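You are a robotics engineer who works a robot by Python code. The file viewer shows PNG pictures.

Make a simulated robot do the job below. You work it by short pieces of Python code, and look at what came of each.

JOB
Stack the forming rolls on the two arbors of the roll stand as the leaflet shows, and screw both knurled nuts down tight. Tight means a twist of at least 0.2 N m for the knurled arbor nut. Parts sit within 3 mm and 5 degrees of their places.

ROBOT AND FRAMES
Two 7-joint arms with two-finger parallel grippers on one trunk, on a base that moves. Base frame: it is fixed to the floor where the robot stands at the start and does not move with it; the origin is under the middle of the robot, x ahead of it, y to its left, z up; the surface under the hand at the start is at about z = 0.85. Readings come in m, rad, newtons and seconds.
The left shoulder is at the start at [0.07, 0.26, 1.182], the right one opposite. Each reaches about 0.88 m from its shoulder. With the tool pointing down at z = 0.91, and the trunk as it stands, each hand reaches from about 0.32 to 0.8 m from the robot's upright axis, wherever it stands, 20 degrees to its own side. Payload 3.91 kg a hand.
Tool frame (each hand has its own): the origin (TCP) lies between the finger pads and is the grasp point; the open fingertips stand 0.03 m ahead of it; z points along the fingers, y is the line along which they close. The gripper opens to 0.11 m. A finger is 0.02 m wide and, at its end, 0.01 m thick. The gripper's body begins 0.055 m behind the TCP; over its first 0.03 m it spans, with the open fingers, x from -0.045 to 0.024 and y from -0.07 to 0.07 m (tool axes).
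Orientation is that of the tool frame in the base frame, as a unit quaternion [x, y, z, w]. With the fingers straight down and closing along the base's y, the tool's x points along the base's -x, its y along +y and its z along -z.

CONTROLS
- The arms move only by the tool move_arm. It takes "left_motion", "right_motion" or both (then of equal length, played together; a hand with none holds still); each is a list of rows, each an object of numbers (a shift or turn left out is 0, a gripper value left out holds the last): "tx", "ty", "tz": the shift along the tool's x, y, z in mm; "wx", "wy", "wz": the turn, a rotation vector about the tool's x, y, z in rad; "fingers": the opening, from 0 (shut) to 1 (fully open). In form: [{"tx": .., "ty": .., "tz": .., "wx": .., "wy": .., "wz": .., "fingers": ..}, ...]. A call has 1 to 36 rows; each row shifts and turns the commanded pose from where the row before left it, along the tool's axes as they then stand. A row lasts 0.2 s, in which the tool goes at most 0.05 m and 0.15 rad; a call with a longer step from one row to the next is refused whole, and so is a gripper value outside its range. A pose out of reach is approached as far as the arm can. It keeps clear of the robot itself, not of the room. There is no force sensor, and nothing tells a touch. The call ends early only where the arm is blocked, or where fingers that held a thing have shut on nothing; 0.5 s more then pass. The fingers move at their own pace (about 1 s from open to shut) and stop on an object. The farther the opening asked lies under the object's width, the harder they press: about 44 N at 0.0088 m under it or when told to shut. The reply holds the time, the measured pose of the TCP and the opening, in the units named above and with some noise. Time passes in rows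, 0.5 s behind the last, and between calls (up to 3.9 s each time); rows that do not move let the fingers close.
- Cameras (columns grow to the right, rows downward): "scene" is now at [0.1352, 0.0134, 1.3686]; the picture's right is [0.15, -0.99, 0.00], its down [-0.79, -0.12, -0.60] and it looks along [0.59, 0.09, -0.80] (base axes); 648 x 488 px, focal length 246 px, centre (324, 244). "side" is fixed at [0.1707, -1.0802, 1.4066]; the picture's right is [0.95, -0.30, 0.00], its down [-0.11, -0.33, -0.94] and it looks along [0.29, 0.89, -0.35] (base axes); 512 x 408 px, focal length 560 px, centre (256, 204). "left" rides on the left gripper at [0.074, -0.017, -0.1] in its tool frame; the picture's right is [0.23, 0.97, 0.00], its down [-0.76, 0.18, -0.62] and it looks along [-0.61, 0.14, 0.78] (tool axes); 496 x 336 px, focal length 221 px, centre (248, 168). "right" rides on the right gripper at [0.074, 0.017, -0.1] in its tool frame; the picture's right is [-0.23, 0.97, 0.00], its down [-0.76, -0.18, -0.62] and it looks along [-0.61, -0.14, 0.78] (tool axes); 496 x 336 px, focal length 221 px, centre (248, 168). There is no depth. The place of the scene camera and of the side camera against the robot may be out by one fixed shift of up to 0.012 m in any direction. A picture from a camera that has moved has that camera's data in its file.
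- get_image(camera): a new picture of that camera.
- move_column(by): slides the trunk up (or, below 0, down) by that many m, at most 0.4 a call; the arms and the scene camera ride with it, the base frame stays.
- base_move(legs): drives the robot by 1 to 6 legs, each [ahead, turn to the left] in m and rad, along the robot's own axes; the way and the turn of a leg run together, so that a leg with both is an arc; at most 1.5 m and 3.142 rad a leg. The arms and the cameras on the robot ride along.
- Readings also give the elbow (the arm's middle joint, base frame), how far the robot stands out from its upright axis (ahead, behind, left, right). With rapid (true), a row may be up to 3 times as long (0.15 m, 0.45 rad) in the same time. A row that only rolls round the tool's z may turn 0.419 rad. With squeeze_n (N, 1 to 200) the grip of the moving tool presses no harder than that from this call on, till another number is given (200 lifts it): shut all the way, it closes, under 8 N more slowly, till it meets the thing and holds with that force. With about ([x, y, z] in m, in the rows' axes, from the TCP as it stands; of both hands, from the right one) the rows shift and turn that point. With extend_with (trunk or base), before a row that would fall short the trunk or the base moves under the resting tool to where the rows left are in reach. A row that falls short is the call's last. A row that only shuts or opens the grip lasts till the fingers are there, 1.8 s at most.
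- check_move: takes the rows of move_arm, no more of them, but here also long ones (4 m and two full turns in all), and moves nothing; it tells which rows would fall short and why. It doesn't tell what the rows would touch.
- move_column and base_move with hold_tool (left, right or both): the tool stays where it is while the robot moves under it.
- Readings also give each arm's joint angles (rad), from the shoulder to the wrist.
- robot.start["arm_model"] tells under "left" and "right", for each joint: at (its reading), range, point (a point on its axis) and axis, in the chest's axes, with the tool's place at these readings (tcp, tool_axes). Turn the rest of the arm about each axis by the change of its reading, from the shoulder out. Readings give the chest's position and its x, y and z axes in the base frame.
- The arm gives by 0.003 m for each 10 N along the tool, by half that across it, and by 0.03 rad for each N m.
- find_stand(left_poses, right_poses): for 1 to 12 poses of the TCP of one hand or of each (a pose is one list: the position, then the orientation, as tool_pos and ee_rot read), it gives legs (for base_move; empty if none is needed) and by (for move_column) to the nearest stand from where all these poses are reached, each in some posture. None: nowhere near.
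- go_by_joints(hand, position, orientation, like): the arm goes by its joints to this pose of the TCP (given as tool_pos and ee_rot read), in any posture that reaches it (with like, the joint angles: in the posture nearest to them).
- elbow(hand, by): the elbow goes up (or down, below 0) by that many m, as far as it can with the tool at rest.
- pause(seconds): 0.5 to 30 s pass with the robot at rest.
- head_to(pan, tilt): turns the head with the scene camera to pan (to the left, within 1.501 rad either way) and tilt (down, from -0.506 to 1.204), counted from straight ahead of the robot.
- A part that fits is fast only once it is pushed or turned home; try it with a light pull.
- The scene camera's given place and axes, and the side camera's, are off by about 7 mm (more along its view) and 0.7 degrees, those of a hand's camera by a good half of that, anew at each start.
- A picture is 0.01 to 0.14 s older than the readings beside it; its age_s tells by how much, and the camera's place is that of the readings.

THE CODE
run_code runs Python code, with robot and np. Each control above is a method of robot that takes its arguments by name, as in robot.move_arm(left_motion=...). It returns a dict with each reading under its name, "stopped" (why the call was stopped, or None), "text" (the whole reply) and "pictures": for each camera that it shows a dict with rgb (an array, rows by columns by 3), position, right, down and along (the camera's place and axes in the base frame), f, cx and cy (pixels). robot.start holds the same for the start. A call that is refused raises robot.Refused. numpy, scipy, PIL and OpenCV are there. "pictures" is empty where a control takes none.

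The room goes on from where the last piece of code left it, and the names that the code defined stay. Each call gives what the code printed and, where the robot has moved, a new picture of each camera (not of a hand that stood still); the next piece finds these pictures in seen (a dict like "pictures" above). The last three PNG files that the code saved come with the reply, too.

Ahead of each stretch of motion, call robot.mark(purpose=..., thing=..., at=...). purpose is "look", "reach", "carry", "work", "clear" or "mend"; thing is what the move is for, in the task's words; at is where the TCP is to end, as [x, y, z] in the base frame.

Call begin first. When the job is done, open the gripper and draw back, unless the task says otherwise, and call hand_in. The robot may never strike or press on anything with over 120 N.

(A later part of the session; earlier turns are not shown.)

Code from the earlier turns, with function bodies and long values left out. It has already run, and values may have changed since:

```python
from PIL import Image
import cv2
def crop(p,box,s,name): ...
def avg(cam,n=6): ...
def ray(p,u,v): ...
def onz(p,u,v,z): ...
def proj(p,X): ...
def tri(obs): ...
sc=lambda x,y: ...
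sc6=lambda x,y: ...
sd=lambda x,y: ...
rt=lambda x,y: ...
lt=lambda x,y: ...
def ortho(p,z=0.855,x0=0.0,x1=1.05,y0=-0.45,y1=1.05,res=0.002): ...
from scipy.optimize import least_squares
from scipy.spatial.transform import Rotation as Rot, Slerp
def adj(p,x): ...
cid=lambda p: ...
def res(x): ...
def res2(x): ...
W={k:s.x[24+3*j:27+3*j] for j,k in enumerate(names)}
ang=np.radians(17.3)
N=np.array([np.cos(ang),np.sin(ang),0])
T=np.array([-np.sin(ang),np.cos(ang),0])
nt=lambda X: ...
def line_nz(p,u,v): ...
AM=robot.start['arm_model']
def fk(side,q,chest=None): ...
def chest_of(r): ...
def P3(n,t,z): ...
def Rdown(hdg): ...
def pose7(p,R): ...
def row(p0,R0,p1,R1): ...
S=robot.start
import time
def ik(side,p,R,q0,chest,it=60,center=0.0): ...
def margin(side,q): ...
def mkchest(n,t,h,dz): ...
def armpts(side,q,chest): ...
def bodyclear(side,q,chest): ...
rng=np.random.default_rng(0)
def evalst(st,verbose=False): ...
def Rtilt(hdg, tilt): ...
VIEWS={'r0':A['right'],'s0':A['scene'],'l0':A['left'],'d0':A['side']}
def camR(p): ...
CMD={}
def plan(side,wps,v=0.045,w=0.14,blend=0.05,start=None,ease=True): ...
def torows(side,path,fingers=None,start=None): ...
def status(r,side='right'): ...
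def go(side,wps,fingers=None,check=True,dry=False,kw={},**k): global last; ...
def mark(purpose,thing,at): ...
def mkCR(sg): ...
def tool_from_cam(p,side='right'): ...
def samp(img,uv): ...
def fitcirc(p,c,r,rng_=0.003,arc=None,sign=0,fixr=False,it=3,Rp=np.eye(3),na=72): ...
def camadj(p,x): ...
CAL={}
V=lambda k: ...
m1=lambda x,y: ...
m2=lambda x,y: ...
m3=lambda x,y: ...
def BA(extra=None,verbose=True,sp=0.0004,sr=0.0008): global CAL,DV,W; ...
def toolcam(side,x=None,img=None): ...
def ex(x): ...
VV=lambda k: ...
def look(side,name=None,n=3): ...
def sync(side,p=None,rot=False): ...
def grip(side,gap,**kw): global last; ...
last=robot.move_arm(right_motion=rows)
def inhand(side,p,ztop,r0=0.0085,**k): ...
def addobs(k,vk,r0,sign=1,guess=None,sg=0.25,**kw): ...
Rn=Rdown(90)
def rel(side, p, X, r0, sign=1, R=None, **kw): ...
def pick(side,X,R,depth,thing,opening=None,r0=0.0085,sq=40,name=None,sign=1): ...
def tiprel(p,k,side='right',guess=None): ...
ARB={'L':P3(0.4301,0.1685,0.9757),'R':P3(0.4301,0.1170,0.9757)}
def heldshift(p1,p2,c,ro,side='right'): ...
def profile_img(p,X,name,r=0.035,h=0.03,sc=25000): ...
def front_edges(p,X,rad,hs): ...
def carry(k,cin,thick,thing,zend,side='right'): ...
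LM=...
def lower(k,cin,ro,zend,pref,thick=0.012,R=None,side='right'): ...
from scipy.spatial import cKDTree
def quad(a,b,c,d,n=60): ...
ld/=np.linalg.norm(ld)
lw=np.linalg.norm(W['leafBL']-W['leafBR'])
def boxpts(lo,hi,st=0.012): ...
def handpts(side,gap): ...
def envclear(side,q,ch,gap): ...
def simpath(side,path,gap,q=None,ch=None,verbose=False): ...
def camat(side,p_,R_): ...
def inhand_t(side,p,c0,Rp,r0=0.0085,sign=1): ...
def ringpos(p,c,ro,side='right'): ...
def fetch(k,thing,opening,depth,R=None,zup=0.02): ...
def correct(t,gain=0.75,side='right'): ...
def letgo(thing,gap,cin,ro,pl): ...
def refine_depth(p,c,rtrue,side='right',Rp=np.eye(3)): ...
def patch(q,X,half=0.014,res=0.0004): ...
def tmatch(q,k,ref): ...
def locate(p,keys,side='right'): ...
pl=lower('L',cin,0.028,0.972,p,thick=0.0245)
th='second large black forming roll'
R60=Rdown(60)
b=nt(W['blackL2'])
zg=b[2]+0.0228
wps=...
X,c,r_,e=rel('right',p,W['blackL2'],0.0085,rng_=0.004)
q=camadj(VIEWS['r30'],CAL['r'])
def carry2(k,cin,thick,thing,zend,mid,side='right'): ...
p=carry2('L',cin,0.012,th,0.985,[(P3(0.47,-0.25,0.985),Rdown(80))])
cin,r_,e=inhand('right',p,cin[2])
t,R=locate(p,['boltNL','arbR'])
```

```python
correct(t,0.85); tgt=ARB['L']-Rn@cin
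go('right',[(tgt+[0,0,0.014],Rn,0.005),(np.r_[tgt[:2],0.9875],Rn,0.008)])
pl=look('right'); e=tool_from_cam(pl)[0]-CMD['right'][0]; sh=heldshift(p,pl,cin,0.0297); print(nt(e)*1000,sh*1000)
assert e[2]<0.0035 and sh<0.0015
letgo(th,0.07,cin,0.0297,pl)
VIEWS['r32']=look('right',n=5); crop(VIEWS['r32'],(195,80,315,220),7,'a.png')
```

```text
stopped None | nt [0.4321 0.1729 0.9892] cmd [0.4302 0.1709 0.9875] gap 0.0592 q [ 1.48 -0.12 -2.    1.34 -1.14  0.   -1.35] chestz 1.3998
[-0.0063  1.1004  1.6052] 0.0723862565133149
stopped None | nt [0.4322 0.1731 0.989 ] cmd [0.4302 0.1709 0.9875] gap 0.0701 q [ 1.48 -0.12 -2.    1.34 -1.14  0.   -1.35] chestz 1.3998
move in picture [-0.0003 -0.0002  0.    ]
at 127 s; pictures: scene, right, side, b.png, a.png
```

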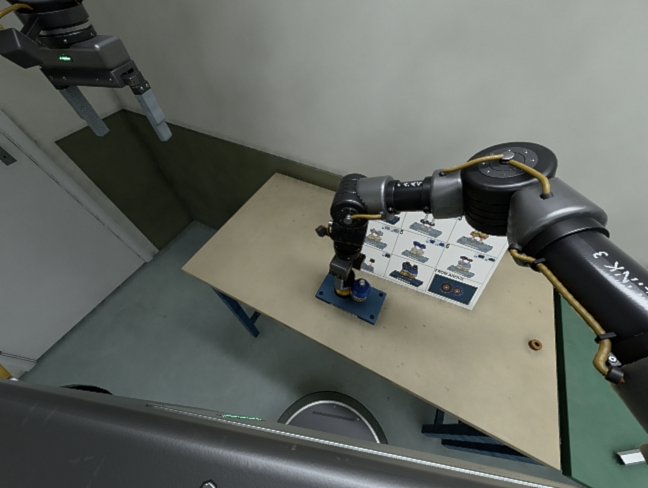

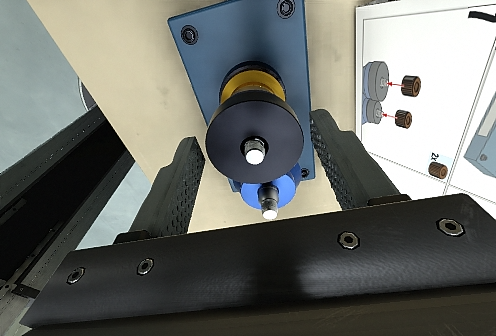

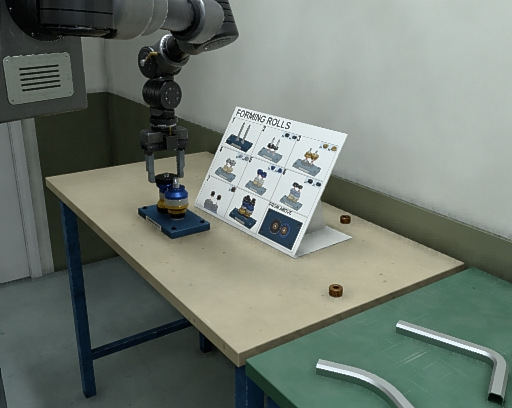

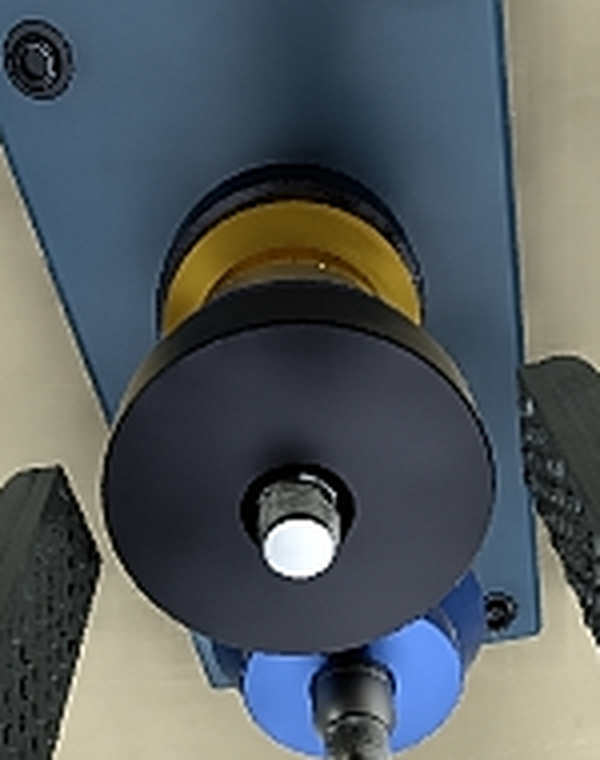

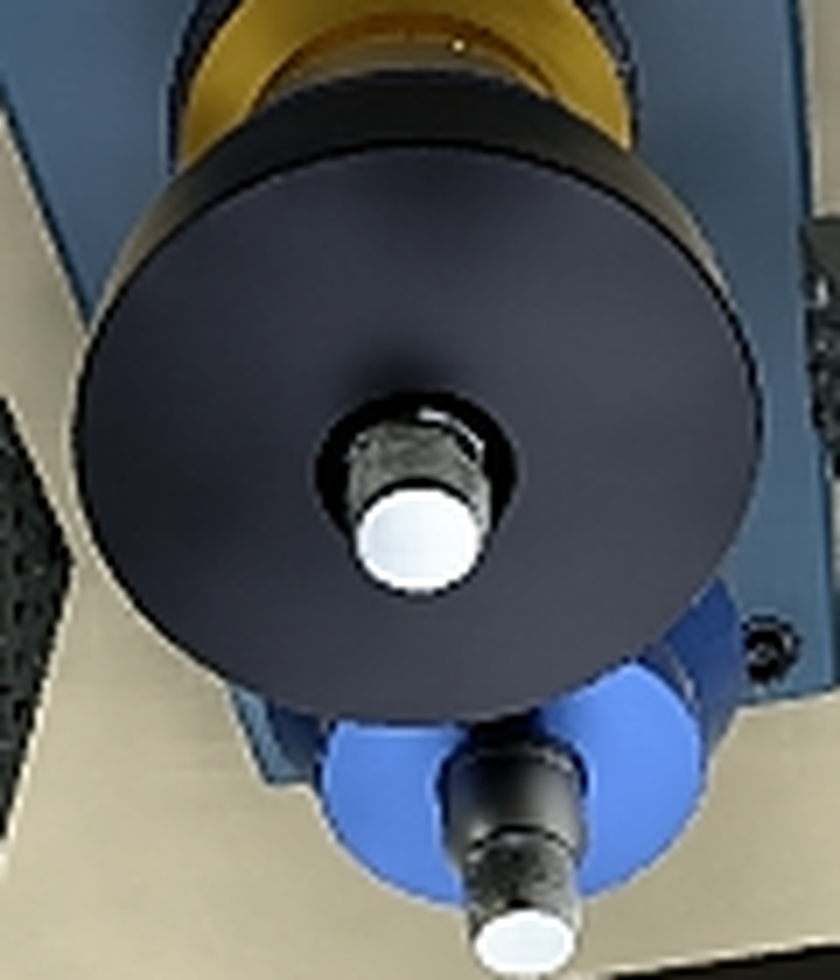

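```python
q=VV('r22')
W['blackS2']=onz(q,284/4.5,632/4.5,0.8618)+P3(-0.0015,-0.002,0); W['nut2']=P3(0.802,-0.107,0.863); print(nt(W['blackS2']))
gR=P3(0.738,-0.109,0.85); gL=P3(0.722,0.143,0.85)
def onpanel(g,s_):
    f=((g-W['leafBR'])@ld)/lw; return (W['leafBR']*(1-f)+W['leafBL']*f)*(1-s_)+(W['leafTR']*(1-f)+W['leafTL']*f)*s_
LEAF=np.r_[quad(W['leafBL'],W['leafBR'],W['leafTR'],W['leafTL'],90),quad(gR,onpanel(gR,0),onpanel(gR,1),onpanel(gR,1),45),quad(gL,onpanel(gL,0),onpanel(gL,1),onpanel(gL,1),45)]
LT=cKDTree(LEAF)
im=cv2.resize(q['rgb'][100:336,0:260],None,fx=5,fy=5,interpolation=cv2.INTER_CUBIC)
def ln(a,b,c=(255,0,0)):
    u=proj(q,np.array([a+(b-a)*s_ for s_ in np.linspace(0,1,11)])); 
    for w_ in u: cv2.circle(im,tuple(int(x) for x in np.clip((w_-[0,100])*5,-5000,5000)),4,c,-1)
ln(W['leafBR'],W['leafTR']); ln(W['leafBL'],W['leafTL']); ln(gR,onpanel(gR,1),(0,255,0)); ln(gL,onpanel(gL,1),(0,255,0))
Image.fromarray(im).save('a.png')
def cyl(c,a,r,hl):
    u=np.cross(a,[0.3,0.5,0.81]); u/=np.linalg.norm(u); v=np.cross(a,u); th=np.linspace(0,2*np.pi,14,endpoint=False)
    ring=np.outer(np.cos(th),u)*r+np.outer(np.sin(th),v)*r
    return np.concatenate([c+a*s_+ring for s_ in np.linspace(-hl,hl,max(3,int(2*hl/0.025)+1))])
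def seg(a,b,r): d=b-a; l=np.linalg.norm(d); return cyl((a+b)/2,d/l,r,l/2)
def armsurf(side,q,ch):
    tcp,Rt,Ps,Ax=fk(side,q,ch); z=Rt[:,2]
    return np.concatenate([seg(tcp-0.115*z,tcp-0.16*z,0.041),cyl(Ps[5],Ax[5],0.045,0.045),cyl(Ps[4],Ax[4],0.045,0.045),seg(Ps[3],Ps[4],0.042),cyl(Ps[3],Ax[3],0.055,0.058),seg(Ps[2],Ps[3],0.055)])
sd_img=look('side',n=1); qd=camadj(sd_img,CAL['d']); ch=chest_of(last); qr=np.array(last['right_joint angles'])
im=cv2.resize(sd_img['rgb'][0:200,60:290],None,fx=6,fy=6,interpolation=cv2.INTER_CUBIC); im=np.clip(im*1.5,0,255).astype(np.uint8)
tcp,Rt,_,_=fk('right',qr,ch)
for w_ in proj(qd,armsurf('right',qr,ch)): cv2.circle(im,tuple(int(x) for x in (w_-[60,0])*6),2,(255,0,0),-1)
Image.fromarray(im).save('b.png')
qd=VV('d0'); ql=np.array(S['left_joint angles']); tcp,Rt,_,_=fk('left',ql,chest_of(S))
sc_img=look('scene',n=1); qs_=camadj(sc_img,CAL['s'])
im=cv2.resize(sc_img['rgb'][120:320,280:620],None,fx=4.5,fy=4.5,interpolation=cv2.INTER_CUBIC); im=np.clip(im*1.5,0,255).astype(np.uint8)
tcp,Rt,_,_=fk('right',qr,ch)
for w_ in proj(qs_,armsurf('right',qr,ch)): cv2.circle(im,tuple(int(x) for x in np.clip((w_-[280,120])*4.5,-5000,5000)),2,(255,0,0),-1)
for w_ in proj(qs_,handpts('right',0.07)@Rt.T+tcp): cv2.circle(im,tuple(int(x) for x in (w_-[280,120])*4.5),1,(0,255,0),-1)
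Image.fromarray(im).save('c.png')
```

```text
[0.7961 0.0908 0.8618]
at 127 s; pictures: a.png, b.png, c.png
```

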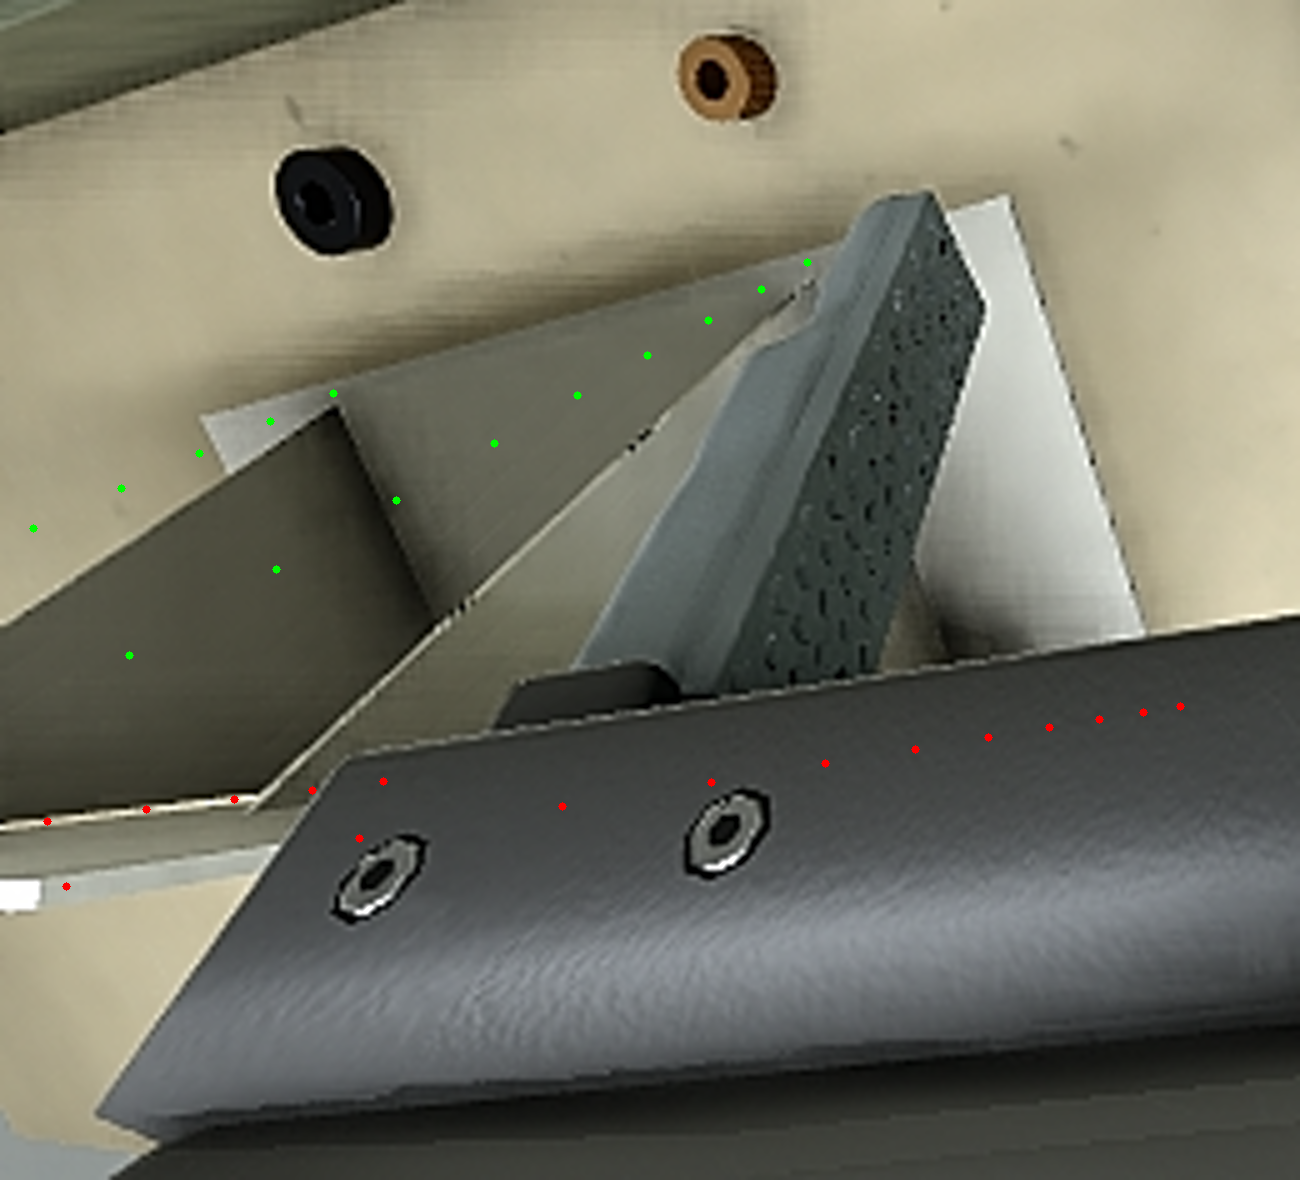

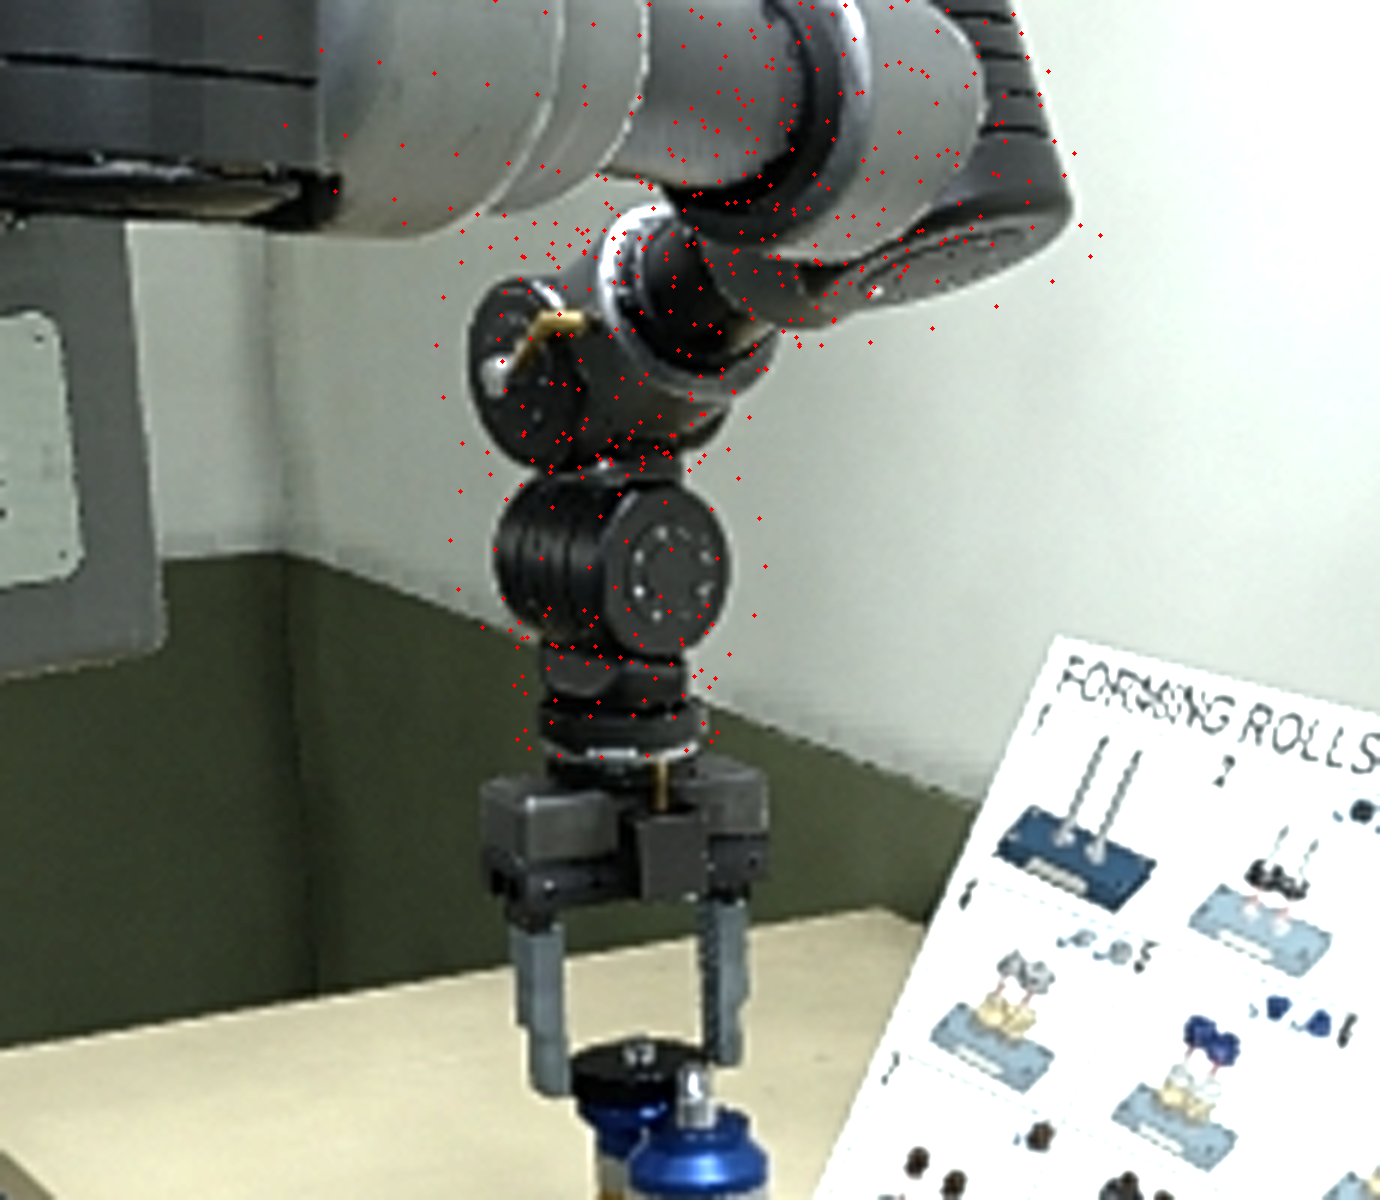

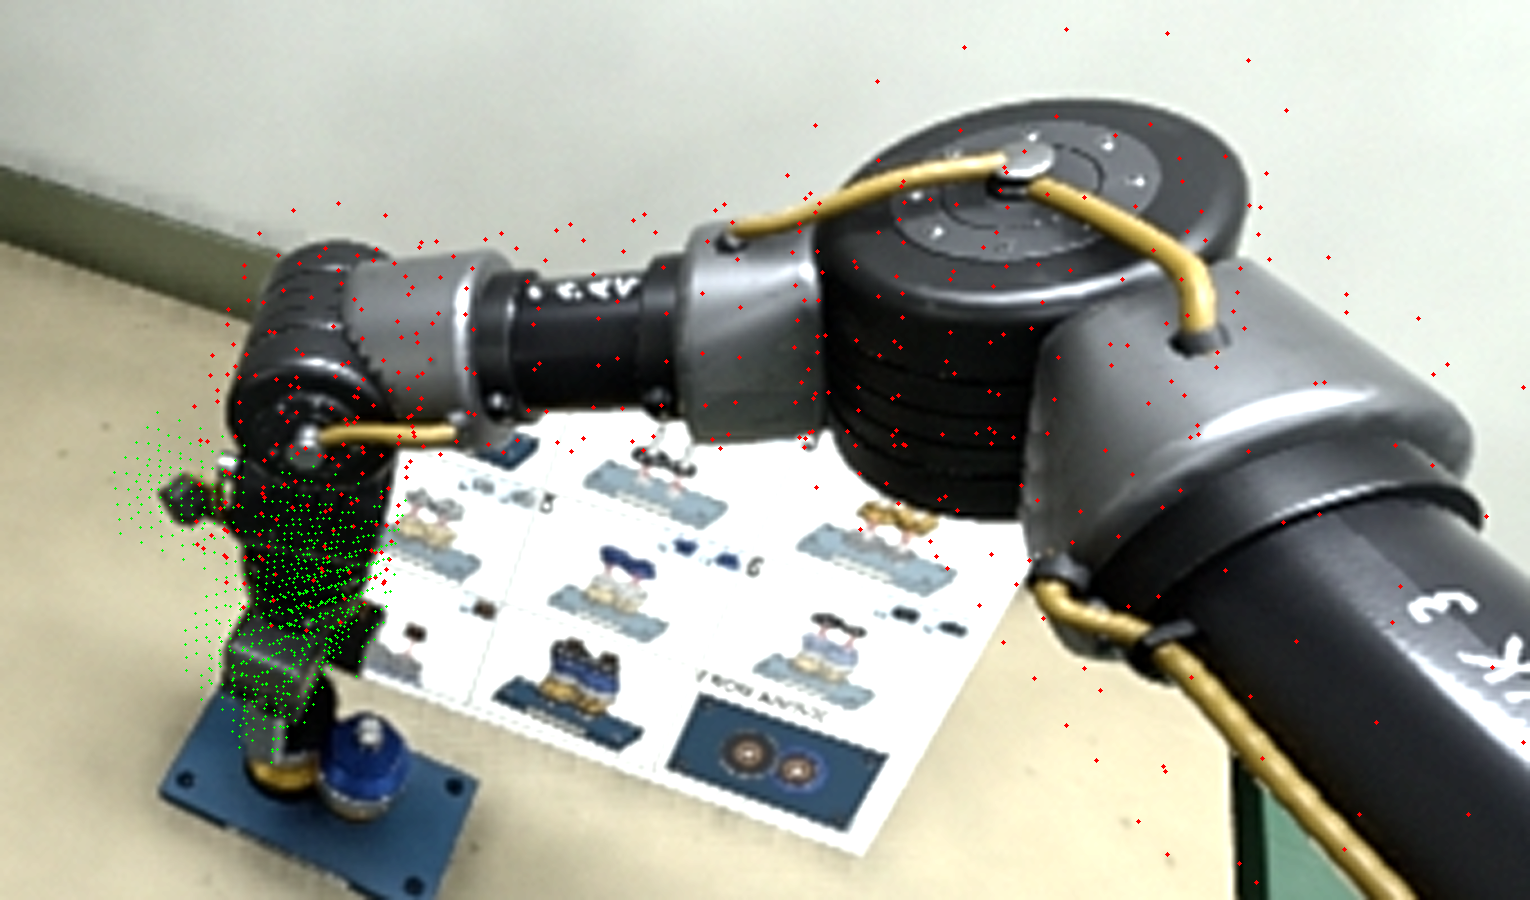

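```python
LEAF=np.r_[quad(W['leafBL'],W['leafBR'],W['leafTR'],W['leafTL'],70),quad(gR,onpanel(gR,0),onpanel(gR,.8),onpanel(gR,.8),30),quad(gL,onpanel(gL,0),onpanel(gL,.8),onpanel(gL,.8),30)]
LT=cKDTree(LEAF)
def armsurf(side,q,ch):
    tcp,Rt,Ps,Ax=fk(side,q,ch); z=Rt[:,2]
    return np.concatenate([seg(tcp-0.115*z,tcp-0.16*z,0.037),cyl(Ps[5],Ax[5],0.04,0.04),cyl(Ps[4],Ax[4],0.04,0.042),seg(Ps[3],Ps[4],0.038),cyl(Ps[3],Ax[3],0.052,0.055),seg(Ps[2],Ps[3],0.052)])
_HP={}
def handpts(side,gap):
    key=(side,round(gap,3))
    if key not in _HP:
        sg=1 if side=='right' else -1; h=gap/2
        B_=[boxpts([-0.026,-0.064,-0.08],[0.026,0.064,-0.053],0.02),boxpts([-0.033,-0.064,-0.116],[0.033,0.064,-0.078],0.02),boxpts([-0.047,-0.02,-0.112],[0,0.02,-0.065],0.02),
        boxpts([0.058,min(-0.002*sg,0.04*sg),-0.135],[0.104,max(-0.002*sg,0.04*sg),-0.087],0.02),
        boxpts([-0.0105,h,0],[0.0105,h+0.01,0.03]),boxpts([-0.0105,-h-0.01,0],[0.0105,-h,0.03]),boxpts([-0.013,h,-0.07],[0.013,h+0.016,0],0.02),boxpts([-0.013,-h-0.016,-0.07],[0.013,-h,0],0.02)]
        _HP[key]=np.concatenate(B_)
    return _HP[key]
def walld(Pn):
    n=Pn@N; return np.minimum(0.873-n,np.where(Pn[:,2]<0.937,0.861-n,np.hypot(np.maximum(0.861-n,0),Pn[:,2]-0.937)))
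def leafd(Pn): return np.minimum(LT.query(Pn,distance_upper_bound=0.08)[0].min(),0.08)
def envclear(side,q,ch,gap):
    tcp,Rt,_,_=fk(side,q,ch); H=handpts(side,gap)@Rt.T+tcp; a=armsurf(side,q,ch)
    return np.array([leafd(H),leafd(a),walld(H).min(),walld(a).min(),H[:,2].min()-0.85,a[:,2].min()-0.85])
def grasp_tilt(X,h,tilt,clear=0.0025,inset=0.001):
    R=Rtilt(h,tilt); sg=-1 if tilt>=0 else 1
    if abs(tilt)<20: 
        p_=np.r_[X[:2],0]-R@[0,0,0.026]; p_[2]=0.85+clear-(R@[sg*0.0098,0,0.03])[2]; return p_,R
    corner=R@[sg*0.0098,0,0.03]; xh=Rdown(h)[:,0]
    return np.r_[X[:2],0.85+clear]-corner+sg*xh*(inset+0.00016*(45-abs(tilt))),R
def seeds_for(side,n=8):
    lim=np.array(AM[side]['range']); return [lim[:,0]+(lim[:,1]-lim[:,0])*rng.uniform(0.1,0.9,7) for _ in range(n)]
mirror=lambda q:None
def search(side,X,gap,stands,hs,tilts,seedq):
    out=[]
    for h in hs:
        for tl in tilts:
            p_,R=grasp_tilt(X,h,tl); H=handpts(side,gap)@R.T+p_
            hc=min(leafd(H),walld(H).min())
            if hc<0.012: continue
            for st in stands:
                ch=mkchest(*st); sh=ch[0]+ch[1]@np.array(AM[side]['point'][1])
                if np.linalg.norm(p_-0.19*R[:,2]-sh)>0.685: continue
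                for sq in seedq:
                    q=ik(side,p_,R,sq,ch,center=0.15,it=45)
                    if q is None: continue
                    c=envclear(side,q,ch,gap); out.append((min(c[:4].min(),margin(side,q)*0.15),h,tl,st,q,c))
    out.sort(key=lambda a:-a[0]); return out
def show(out,n=8):
    for o in out[:n]: print(round(o[0],3),o[1:4],o[4].round(2),o[5].round(3))
t0=time.time()
qL=np.array(last['left_joint angles'])
stands=[(n,t,h,dz) for n in (0.1,0.17) for t in (0.0,0.1) for h in (-20,0) for dz in (0.0,0.11,0.22)]
oL=search('left',W['blackS2'],0.06,stands,[-85,-75,-65,-55],[35,45,55,65],[qL,np.array([0.4,1.9,0.3,1.0,-0.6,0.3,1.0])]); show(oL,12); print(time.time()-t0)
stands=[(n,t,h,dz) for n in (0.03,0.1,0.17) for t in (0.0,) for h in (0,18) for dz in (0.0,0.11,0.22)]
oR=search('right',W['nut2'],0.05,stands,[85,75,65,55,45],[25,35,45,55],[np.array([1.2,0.8,-1.9,0.9,-0.5,0.1,-1.8])]); show(oR,12); print(time.time()-t0)
```

```text
0.022174596786499023
0.017 (65, 55, (0.1, 0.0, 18, 0.22)) [ 0.87  0.73 -1.69  0.98  0.04  0.4  -2.02] [0.017 0.049 0.021 0.073 0.002 0.063]
0.017 (65, 55, (0.17, 0.0, 18, 0.22)) [ 0.79  0.86 -1.68  1.3   0.1   0.2  -2.08] [0.017 0.06  0.021 0.073 0.002 0.063]
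0.017 (65, 55, (0.17, 0.0, 18, 0.0)) [ 1.15  1.18 -1.57  1.88 -0.3  -0.02 -1.88] [0.017 0.058 0.021 0.073 0.002 0.063]
0.017 (65, 55, (0.17, 0.0, 18, 0.11)) [ 0.94  1.05 -1.62  1.65 -0.09  0.05 -2.03] [0.017 0.064 0.021 0.073 0.002 0.063]
0.017 (65, 55, (0.1, 0.0, 18, 0.0)) [ 1.22  1.07 -1.57  1.61 -0.35  0.14 -1.9 ] [0.017 0.059 0.021 0.073 0.002 0.063]
0.017 (65, 55, (0.1, 0.0, 18, 0.11)) [ 1.03  0.94 -1.63  1.38 -0.15  0.22 -2.  ] [0.017 0.058 0.021 0.073 0.002 0.063]
0.017 (65, 55, (0.17, 0.0, 0, 0.0)) [ 1.27  0.69 -1.6   1.58 -0.43  0.08 -1.91] [0.017 0.059 0.021 0.073 0.002 0.063]
0.017 (65, 55, (0.17, 0.0, 0, 0.11)) [ 1.11  0.6  -1.68  1.35 -0.26  0.17 -2.06] [0.017 0.062 0.021 0.073 0.002 0.063]
0.017 (65, 55, (0.03, 0.0, 18, 0.0)) [ 1.28  0.92 -1.61  1.28 -0.39  0.33 -1.93] [0.017 0.051 0.021 0.073 0.002 0.063]
0.017 (65, 55, (0.1, 0.0, 0, 0.0)) [ 1.33  0.55 -1.64  1.24 -0.44  0.28 -1.95] [0.017 0.055 0.021 0.073 0.002 0.063]
0.017 (65, 55, (0.17, 0.0, 0, 0.22)) [ 0.96  0.42 -1.78  0.94 -0.08  0.37 -2.12] [0.017 0.053 0.021 0.073 0.002 0.063]
0.017 (65, 55, (0.03, 0.0, 18, 0.11)) [ 1.1   0.78 -1.67  1.01 -0.18  0.44 -1.99] [0.017 0.046 0.021 0.073 0.002 0.063]
0.5346150398254395
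at 127 s; pictures: none, as the robot has not moved
```

```python
def handmap(side,X,gap,hs,tls):
    print('h\\tilt',tls)
    for h in hs:
        rowv=[]
        for tl in tls:
            p_,R=grasp_tilt(X,h,tl); H=np.r_[handpts(side,gap)@R.T+p_,seg(p_-0.115*R[:,2],p_-0.225*R[:,2],0.045)]
            rowv.append('%3d/%3d'%(1000*leafd(H),1000*walld(H).min()))
        print('%4d'%h,' '.join(rowv))
handmap('left',W['blackS2'],0.058,list(range(-180,180,10)),[-45,-30,-15,0,15,30,45,55,65,72])
```

```text
h\tilt [-45, -30, -15, 0, 15, 30, 45, 55, 65, 72]
-180   2/ 51   2/ 50  10/ 48  47/ 20  64/-31  62/-84  64/-128  66/-151  68/-178  69/-185
-170   2/ 44   1/ 44  10/ 45  49/ 18  59/-30  57/-82  59/-127  60/-148  62/-176  63/-183
-160   0/ 38   3/ 38  11/ 38  52/ 17  54/-27  53/-77  54/-120  56/-141  57/-169  59/-177
-150   0/ 33   2/ 33  14/ 29  45/ 10  51/-22  51/-69  52/-109  53/-129  54/-154  55/-164
-140   3/ 29   0/ 28  19/ 20  42/  3  50/-16  51/-57  52/-94  52/-112  53/-128  52/-146
-130   3/ 26   6/ 25  25/ 13  44/  0  50/-16  52/-44  52/-75  51/-90  51/-106  51/-122
-120  13/ 24  17/ 17  32/  8  47/ -3  48/-13  51/-29  51/-52  51/-64  50/-75  49/-92
-110  28/ 16  31/ 10  40/  5  47/ -4  46/-10  48/-21  46/-27  45/-40  44/-43  43/-56
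-100  43/  7  47/  6  49/  5  42/ -2  41/ -6  40/-11  41/-14  42/-21  40/-22  40/-22
 -90  54/  0  53/  0  54/  0  43/  0  33/  0  30/  0  30/  0  29/  0  29/  0  29/  0
 -80  58/-14  57/-11  59/ -6  48/ -2  31/  5  21/  6  15/  7  15/  9  14/ 11  13/ 13
 -70  64/-35  62/-25  64/-10  54/ -4  29/  5  13/ 10   8/ 16   1/ 20   2/ 24   4/ 24
 -60  70/-61  69/-47  71/-28  62/ -9  34/  6   7/ 17   2/ 24   3/ 24   1/ 25   2/ 26
 -50  76/-84  74/-65  77/-45  62/-20  28/  0  13/ 22   3/ 26   2/ 27   2/ 28   2/ 28
 -40  80/-102  80/-79  80/-57  62/-28  22/ -3   2/ 23   1/ 29   1/ 30   1/ 31   0/ 32
 -30  80/-114  79/-89  80/-66  62/-33  17/ -4   2/ 25   1/ 33   1/ 34   0/ 36   2/ 37
 -20  76/-121  74/-94  76/-70  62/-34  13/ -3   1/ 28   1/ 38   2/ 40   0/ 41   1/ 42
 -10  70/-127  69/-95  71/-70  62/-32  11/  0   2/ 33   2/ 44   1/ 46   2/ 47   2/ 48
   0  64/-128  62/-90  64/-65  62/-27  10/  5   2/ 40   2/ 51   0/ 52   1/ 54   1/ 55
  10  59/-127  57/-88  59/-63  59/-25  10/  6   1/ 40   2/ 44   1/ 46   1/ 47   1/ 48
  20  54/-120  53/-81  54/-57  52/-21  11/  9   3/ 38   0/ 38   1/ 40   1/ 41   2/ 42
  30  52/-109  51/-70  51/-47  45/-14  14/ 14   2/ 33   0/ 33   1/ 34   1/ 36   2/ 37
  40  52/-94  51/-57  50/-33  42/ -4  19/ 20   0/ 28   3/ 29   1/ 30   3/ 31   3/ 32
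  50  52/-75  52/-44  50/-16  44/  0  25/ 13   6/ 25   3/ 26   2/ 27   0/ 28   2/ 28
  60  51/-52  51/-29  48/-13  47/ -3  32/  8  17/ 17  13/ 24   5/ 24   3/ 25   1/ 26
  70  46/-27  48/-21  46/-10  47/ -4  40/  5  31/ 10  28/ 16   2/ 20   4/ 24   2/ 24
  80  41/-14  40/-11  41/ -6  42/ -2  49/  5  47/  6  46/  7  25/  9  11/ 11   3/ 13
  90  30/  0  30/  0  33/  0  43/  0  54/  0  53/  0  54/  0  55/  0  44/  0  35/  0
 100  15/  7  21/  6  31/  5  48/ -2  59/ -6  57/-11  58/-14  60/-21  60/-22  55/-22
 110   8/ 16  13/ 10  29/  5  45/ -4  55/-10  62/-21  64/-27  65/-40  67/-43  68/-58
 120   2/ 24   7/ 17  27/  8  31/ -3  47/-13  69/-29  70/-52  72/-65  73/-75  75/-92
 130   3/ 26   3/ 25   7/ 13  14/  0  46/-16  74/-44  76/-74  77/-91  79/-105  80/-122
 140   1/ 29   2/ 28   3/ 20  15/  3  51/-16  80/-57  80/-94  80/-113  80/-132  80/-146
 150   1/ 33   2/ 33   2/ 29  18/ 10  55/-23  79/-69  80/-109  80/-130  80/-154  80/-164
 160   1/ 38   1/ 38   1/ 38  18/ 17  56/-27  74/-77  76/-120  77/-141  79/-168  80/-177
 170   2/ 44   2/ 44  11/ 45  31/ 18  59/-30  69/-82  70/-127  72/-149  74/-176  75/-183
at 127 s; pictures: none, as the robot has not moved
```

```python
handmap('right',W['blackS2'],0.06,[150,160,170,180,-170,-160,-150,-140],[-12,-9,-6,-3,0])
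handmap('right',W['nut2'],0.045,[120,130,140,150,160,170,180,-170,-160,-150,-140,-130,-120,0,10,20,30,40,50],[-20,-15,-12,-9,-6,-3,0,15,20,25])
t0=time.time()
def stand_from_sh(ns,ts,h,dz):
    a=np.radians(h); return (round(ns-(0.07*np.cos(a)+0.26*np.sin(a)),3),round(ts-(0.07*np.sin(a)-0.26*np.cos(a)),3),h,dz)
sq=[np.array([1.5,0.8,-2.1,1.2,-0.8,0.1,2.2]),np.array([1.8,0.6,-1.7,1.2,-1.2,0.3,2.4]),np.array([1.6,1.2,-2.4,1.2,-0.5,0.5,2.0])]
for ns in (0.26,0.30,0.34,0.38,0.42):
  for ts in (-0.2,-0.1,0.0):
    o=search('right',W['blackS2'],0.06,[stand_from_sh(ns,ts,h,0.235) for h in (20,40,60)],[170,180,-170],[-6,-3,0],sq)
    print(ns,ts,end=' '); show(o,1) if o else print()
print(time.time()-t0)
```

```text
h\tilt [-12, -9, -6, -3, 0]
 150  11/ 25   8/ 21   9/ 17  13/ 13  19/ 10
 160   4/ 34   7/ 30   9/ 26  13/ 22  19/ 17
 170   6/ 40   8/ 34   9/ 29  12/ 23  17/ 18
 180   8/ 42   9/ 37  10/ 31  10/ 26  12/ 20
-170  18/ 40  27/ 34  29/ 29  29/ 23  29/ 18
-160  19/ 34  28/ 30  34/ 26  38/ 22  43/ 17
-150  22/ 25  30/ 21  35/ 17  39/ 13  43/ 10
-140  25/ 17  33/ 13  39/ 10  40/  7  42/  3
h\tilt [-20, -15, -12, -9, -6, -3, 0, 15, 20, 25]
 120  15/  6  15/  5  15/  4  15/  3  17/  1  19/  0  22/ -9  31/-19  30/-22  30/-27
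 130   7/ 11  11/  8  13/  5  16/  3  20/  1  25/  0  30/ -6  34/-22  32/-27  32/-38
 140   6/ 18  12/ 15  17/ 11  22/  8  28/  4  33/  1  38/ -2  38/-22  36/-35  36/-50
 150   5/ 27  13/ 23  19/ 19  27/ 15  36/ 11  44/  8  44/  4  43/-29  41/-43  41/-59
 160   1/ 34   9/ 33  17/ 28  25/ 24  34/ 20  36/ 16  38/ 12  48/-33  46/-49  46/-66
 170   2/ 39   7/ 40  15/ 35  19/ 29  19/ 24  21/ 19  20/ 13  41/-36  50/-52  50/-70
 180   1/ 44   3/ 43   2/ 37   2/ 32   3/ 26   2/ 21   3/ 15  37/-37  48/-53  54/-72
-170   2/ 39   0/ 40   1/ 35   2/ 29   3/ 24   4/ 19   5/ 13  37/-36  47/-52  52/-71
-160   0/ 34   2/ 33   1/ 28   0/ 24   2/ 20   5/ 16   6/ 12  33/-33  44/-49  47/-66
-150   3/ 27   5/ 23   9/ 19   9/ 15   8/ 11   7/  8  11/  4  27/-28  38/-43  43/-60
-140   7/ 18  14/ 15  20/ 11  20/  8  22/  4  22/  1  22/ -2  30/-22  37/-35  38/-49
-130   6/ 11   9/  8  13/  5  18/  3  23/  1  28/  0  34/ -6  35/-22  33/-27  34/-37
-120  10/  6  11/  5  13/  4  15/  3  18/  1  21/  0  25/ -9  32/-19  30/-22  31/-27
   0  54/-78  57/-71  57/-64  57/-56  57/-49  51/-41  46/-33   5/  0   1/  9   3/ 21
  10  51/-83  54/-75  54/-69  54/-61  54/-54  51/-46  46/-38   5/ -6   2/  3   2/ 15
  20  47/-83  50/-76  50/-69  50/-62  50/-55  48/-48  42/-40   7/ -9   0/  0   2/ 10
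  30  43/-78  45/-72  45/-66  45/-59  45/-53  45/-46  42/-39  10/-10   3/ -2   2/  8
  40  38/-69  40/-63  40/-58  40/-52  40/-46  40/-40  40/-34  14/ -9   7/ -2   2/  7
  50  33/-57  35/-50  35/-46  35/-41  35/-36  35/-31  34/-26   9/ -5   6/  0   4/  8
0.26 -0.2 0.002 (-170, -6, (np.float64(-0.0), np.float64(-0.131), 60, 0.235)) [ 1.1   0.47 -2.53  0.23 -0.5   0.72  2.95] [0.029 0.002 0.029 0.055 0.002 0.144]
0.26 -0.1 0.029 (-170, -6, (np.float64(0.105), np.float64(0.12), 20, 0.235)) [ 1.12  0.22 -1.61  0.55 -1.03 -0.15  2.04] [0.029 0.037 0.029 0.043 0.002 0.144]
0.26 0.0 0.029 (-170, -6, (np.float64(0.039), np.float64(0.154), 40, 0.235)) [ 1.01  0.81 -1.53  0.87 -0.95 -0.11  2.13] [0.029 0.034 0.029 0.043 0.002 0.144]
0.3 -0.2 0.029 (-170, -6, (np.float64(0.145), np.float64(0.02), 20, 0.235)) [ 1.12 -0.01 -1.62  0.38 -1.04 -0.18  2.11] [0.029 0.037 0.029 0.04  0.002 0.144]
0.3 -0.1 0.029 (-170, -6, (np.float64(0.145), np.float64(0.12), 20, 0.235)) [ 1.08  0.35 -1.55  0.9  -1.07 -0.33  2.21] [0.029 0.038 0.029 0.031 0.002 0.144]
0.3 0.0 0.029 (-170, -6, (np.float64(0.145), np.float64(0.22), 20, 0.235)) [ 1.06  0.59 -1.57  1.1  -1.03 -0.3   2.17] [0.029 0.038 0.029 0.033 0.002 0.144]
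0.34 -0.2 0.029 (-170, -6, (np.float64(0.119), np.float64(-0.046), 40, 0.235)) [ 1.08  0.44 -1.54  0.82 -1.06 -0.27  2.41] [0.029 0.039 0.029 0.032 0.002 0.144]
0.34 -0.1 0.029 (-170, -6, (np.float64(0.119), np.float64(0.054), 40, 0.235)) [ 1.03  0.72 -1.56  1.16 -1.02 -0.31  2.46] [0.029 0.04  0.029 0.03  0.002 0.144]
0.34 0.0 0.029 (-170, -6, (np.float64(0.119), np.float64(0.154), 40, 0.235)) [ 0.94  0.95 -1.53  1.33 -0.94 -0.31  2.39] [0.029 0.039 0.029 0.03  0.002 0.144]
0.38 -0.2 0.029 (-170, -6, (np.float64(0.12), np.float64(-0.131), 60, 0.235)) [ 0.97  0.79 -1.43  1.06 -1.05 -0.31  2.62] [0.029 0.044 0.029 0.031 0.002 0.144]
0.38 -0.1 0.029 (-170, -6, (np.float64(0.12), np.float64(-0.031), 60, 0.235)) [ 0.89  1.03 -1.5   1.36 -0.94 -0.31  2.68] [0.029 0.045 0.029 0.031 0.002 0.144]
0.38 0.0 0.029 (-170, -6, (np.float64(0.12), np.float64(0.069), 60, 0.235)) [ 0.77  1.24 -1.53  1.53 -0.77 -0.3   2.63] [0.029 0.044 0.029 0.032 0.002 0.144]
0.42 -0.2 0.024 (-170, -6, (np.float64(0.16), np.float64(-0.131), 60, 0.235)) [ 0.93  0.8  -1.4   1.23 -1.09 -0.4   2.75] [0.029 0.046 0.029 0.024 0.002 0.144]
0.42 -0.1 0.024 (-170, -6, (np.float64(0.16), np.float64(-0.031), 60, 0.235)) [ 0.86  1.04 -1.49  1.51 -0.95 -0.4   2.79] [0.029 0.047 0.029 0.024 0.002 0.144]
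0.42 0.0 0.025 (-170, -6, (np.float64(0.16), np.float64(0.069), 60, 0.235)) [ 0.79  1.25 -1.62  1.67 -0.74 -0.39  2.73] [0.029 0.045 0.029 0.025 0.002 0.144]
16.162679433822632
at 127 s; pictures: none, as the robot has not moved
```

```python
chn=chest_of(last); b0=nt(chn[0]); h0=np.degrees(np.arctan2(chn[1][1,0],chn[1][0,0])-ang); print(b0,h0)
def after(legs,dz):
    n,t,h=b0[0],b0[1],np.radians(h0)
    for d,a in legs:
        c=d*np.sinc(a/2/np.pi); n+=c*np.cos(h+a/2); t+=c*np.sin(h+a/2); h+=a
    return (round(float(n),3),round(float(t),3),round(float(np.degrees(h)),1),dz)
def front(st):
    ch=mkchest(*st); o=[]
    for p_,R in [(ARB['R']+[0,0,0.055],Rtilt(-90,-6)),(ARB['L']+[0,0,0.05],Rdown(0)),(ARB['R']+[0,0,0.05],Rdown(0)),(W['nut1']+[0,0,0.02],Rdown(0))]:
        q=None
        for j7 in (0,1.8):
            q=ik('right',p_,R,np.array([1.5,0.3,-1.9,1.9,-1.1,0,j7]),ch,center=0.3)
            if q is not None: break
        o.append(-1 if q is None else round(min(margin('right',q),bodyclear('right',q,ch)*6),2))
    return [float(a) for a in o]
t0=time.time()
for d,a in [(0.15,0.0),(0.17,0.0),(0.13,0.2),(0.15,0.2),(0.17,0.2),(0.11,0.4),(0.13,0.4),(0.15,0.4),(0.11,0.6),(0.13,0.6)]:
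  for dz in (0.19,0.22):
    st=after([(d,a)],dz)
    o1=search('right',W['blackS2'],0.06,[st],[-168],[-6],sq); o2=search('right',W['nut2'],0.045,[st],[160],[-9,-7],sq)
    print(d,a,st,[(round(float(o[0][0]),3),o[0][5][[1,3]].round(3),round(float(o[0][4][3]),2),round(float(o[0][4][6]),2)) if o else None for o in (o1,o2)],front(st))
print(time.time()-t0)
```

```text
[-0.0291  0.0009  1.3998] 18.085823618335745
0.15 0.0 (0.113, 0.047, 18.1, 0.19) [(0.029, array([0.03 , 0.043]), 0.35, 2.09), (0.025, array([0.025, 0.038]), 1.02, 2.62)] [0.27, 0.24, 0.31, 0.61]
0.15 0.0 (0.113, 0.047, 18.1, 0.22) [(0.003, array([0.003, 0.045]), 0.3, 2.42), (0.025, array([0.025, 0.04 ]), 0.91, 2.53)] [0.3, 0.24, 0.29, 0.69]
0.17 0.0 (0.132, 0.054, 18.1, 0.19) [(0.029, array([0.035, 0.037]), 0.67, 2.19), (0.025, array([0.026, 0.035]), 1.14, 2.68)] [0.22, 0.21, 0.29, 0.57]
0.17 0.0 (0.132, 0.054, 18.1, 0.22) [(0.029, array([0.036, 0.041]), 0.48, 2.08), (0.025, array([0.025, 0.036]), 1.04, 2.6)] [0.27, 0.22, 0.29, 0.66]
0.13 0.2 (0.09, 0.053, 29.5, 0.19) [(0.029, array([0.036, 0.04 ]), 0.84, 2.29), (0.025, array([0.026, 0.038]), 1.18, 2.69)] [0.12, 0.31, 0.19, 0.63]
0.13 0.2 (0.09, 0.053, 29.5, 0.22) [(0.029, array([0.035, 0.042]), 0.7, 2.21), (0.025, array([0.025, 0.04 ]), 1.09, 2.62)] [0.18, 0.3, 0.25, 0.71]
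0.15 0.2 (0.108, 0.061, 29.5, 0.19) [(0.029, array([0.039, 0.036]), 0.99, 2.36), (0.025, array([0.026, 0.036]), 1.29, 2.74)] [0.07, 0.29, 0.13, 0.6]
0.15 0.2 (0.108, 0.061, 29.5, 0.22) [(0.029, array([0.038, 0.036]), 0.88, 2.29), (0.025, array([0.026, 0.037]), 1.2, 2.67)] [0.13, 0.3, 0.19, 0.68]
0.17 0.2 (0.126, 0.069, 29.5, 0.19) [(0.029, array([0.04 , 0.033]), 1.12, 2.43), (0.025, array([0.026, 0.034]), 1.38, 2.79)] [0.02, 0.24, 0.08, 0.58]
0.17 0.2 (0.126, 0.069, 29.5, 0.22) [(0.029, array([0.039, 0.032]), 1.02, 2.35), (0.025, array([0.026, 0.034]), 1.29, 2.72)] [0.08, 0.29, 0.14, 0.66]
0.11 0.4 (0.066, 0.055, 41.0, 0.19) [(0.029, array([0.037, 0.039]), 1.05, 2.37), (0.025, array([0.025, 0.042]), 1.29, 2.74)] [-1.0, 0.19, 0.04, 0.69]
0.11 0.4 (0.066, 0.055, 41.0, 0.22) [(0.029, array([0.036, 0.039]), 0.95, 2.31), (0.025, array([0.025, 0.043]), 1.2, 2.69)] [0.05, 0.25, 0.11, 0.77]
0.13 0.4 (0.083, 0.065, 41.0, 0.19) [(0.029, array([0.04 , 0.036]), 1.17, 2.43), (0.025, array([0.026, 0.041]), 1.37, 2.78)] [-1.0, 0.14, -1.0, 0.68]
0.13 0.4 (0.083, 0.065, 41.0, 0.22) [(0.029, array([0.039, 0.036]), 1.08, 2.36), (0.025, array([0.026, 0.041]), 1.29, 2.73)] [-1.0, 0.2, 0.05, 0.76]
0.15 0.4 (0.1, 0.074, 41.0, 0.19) [(0.029, array([0.041, 0.034]), 1.28, 2.48), (0.025, array([0.026, 0.039]), 1.46, 2.82)] [-1.0, 0.08, -1.0, 0.68]
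0.15 0.4 (0.1, 0.074, 41.0, 0.22) [(0.029, array([0.04 , 0.033]), 1.19, 2.42), (0.025, array([0.026, 0.039]), 1.37, 2.77)] [-1.0, 0.15, 0.0, 0.76]
0.11 0.6 (0.059, 0.063, 52.5, 0.19) [(0.029, array([0.038, 0.04 ]), 1.28, 2.46), (0.022, array([0.025, 0.04 ]), 1.37, 2.82)] [-1.0, -1.0, -1.0, 0.71]
0.11 0.6 (0.059, 0.063, 52.5, 0.22) [(0.029, array([0.037, 0.04 ]), 1.19, 2.41), (0.022, array([0.025, 0.039]), 1.29, 2.8)] [-1.0, 0.06, -1.0, 0.78]
0.13 0.6 (0.075, 0.075, 52.5, 0.19) [(0.029, array([0.04 , 0.038]), 1.38, 2.5), (0.022, array([0.026, 0.04 ]), 1.45, 2.85)] [-1.0, -1.0, -1.0, 0.72]
0.13 0.6 (0.075, 0.075, 52.5, 0.22) [(0.029, array([0.039, 0.037]), 1.29, 2.45), (0.022, array([0.026, 0.04 ]), 1.36, 2.83)] [-1.0, 0.01, -1.0, 0.78]
9.968246221542358
at 127 s; pictures: none, as the robot has not moved
```

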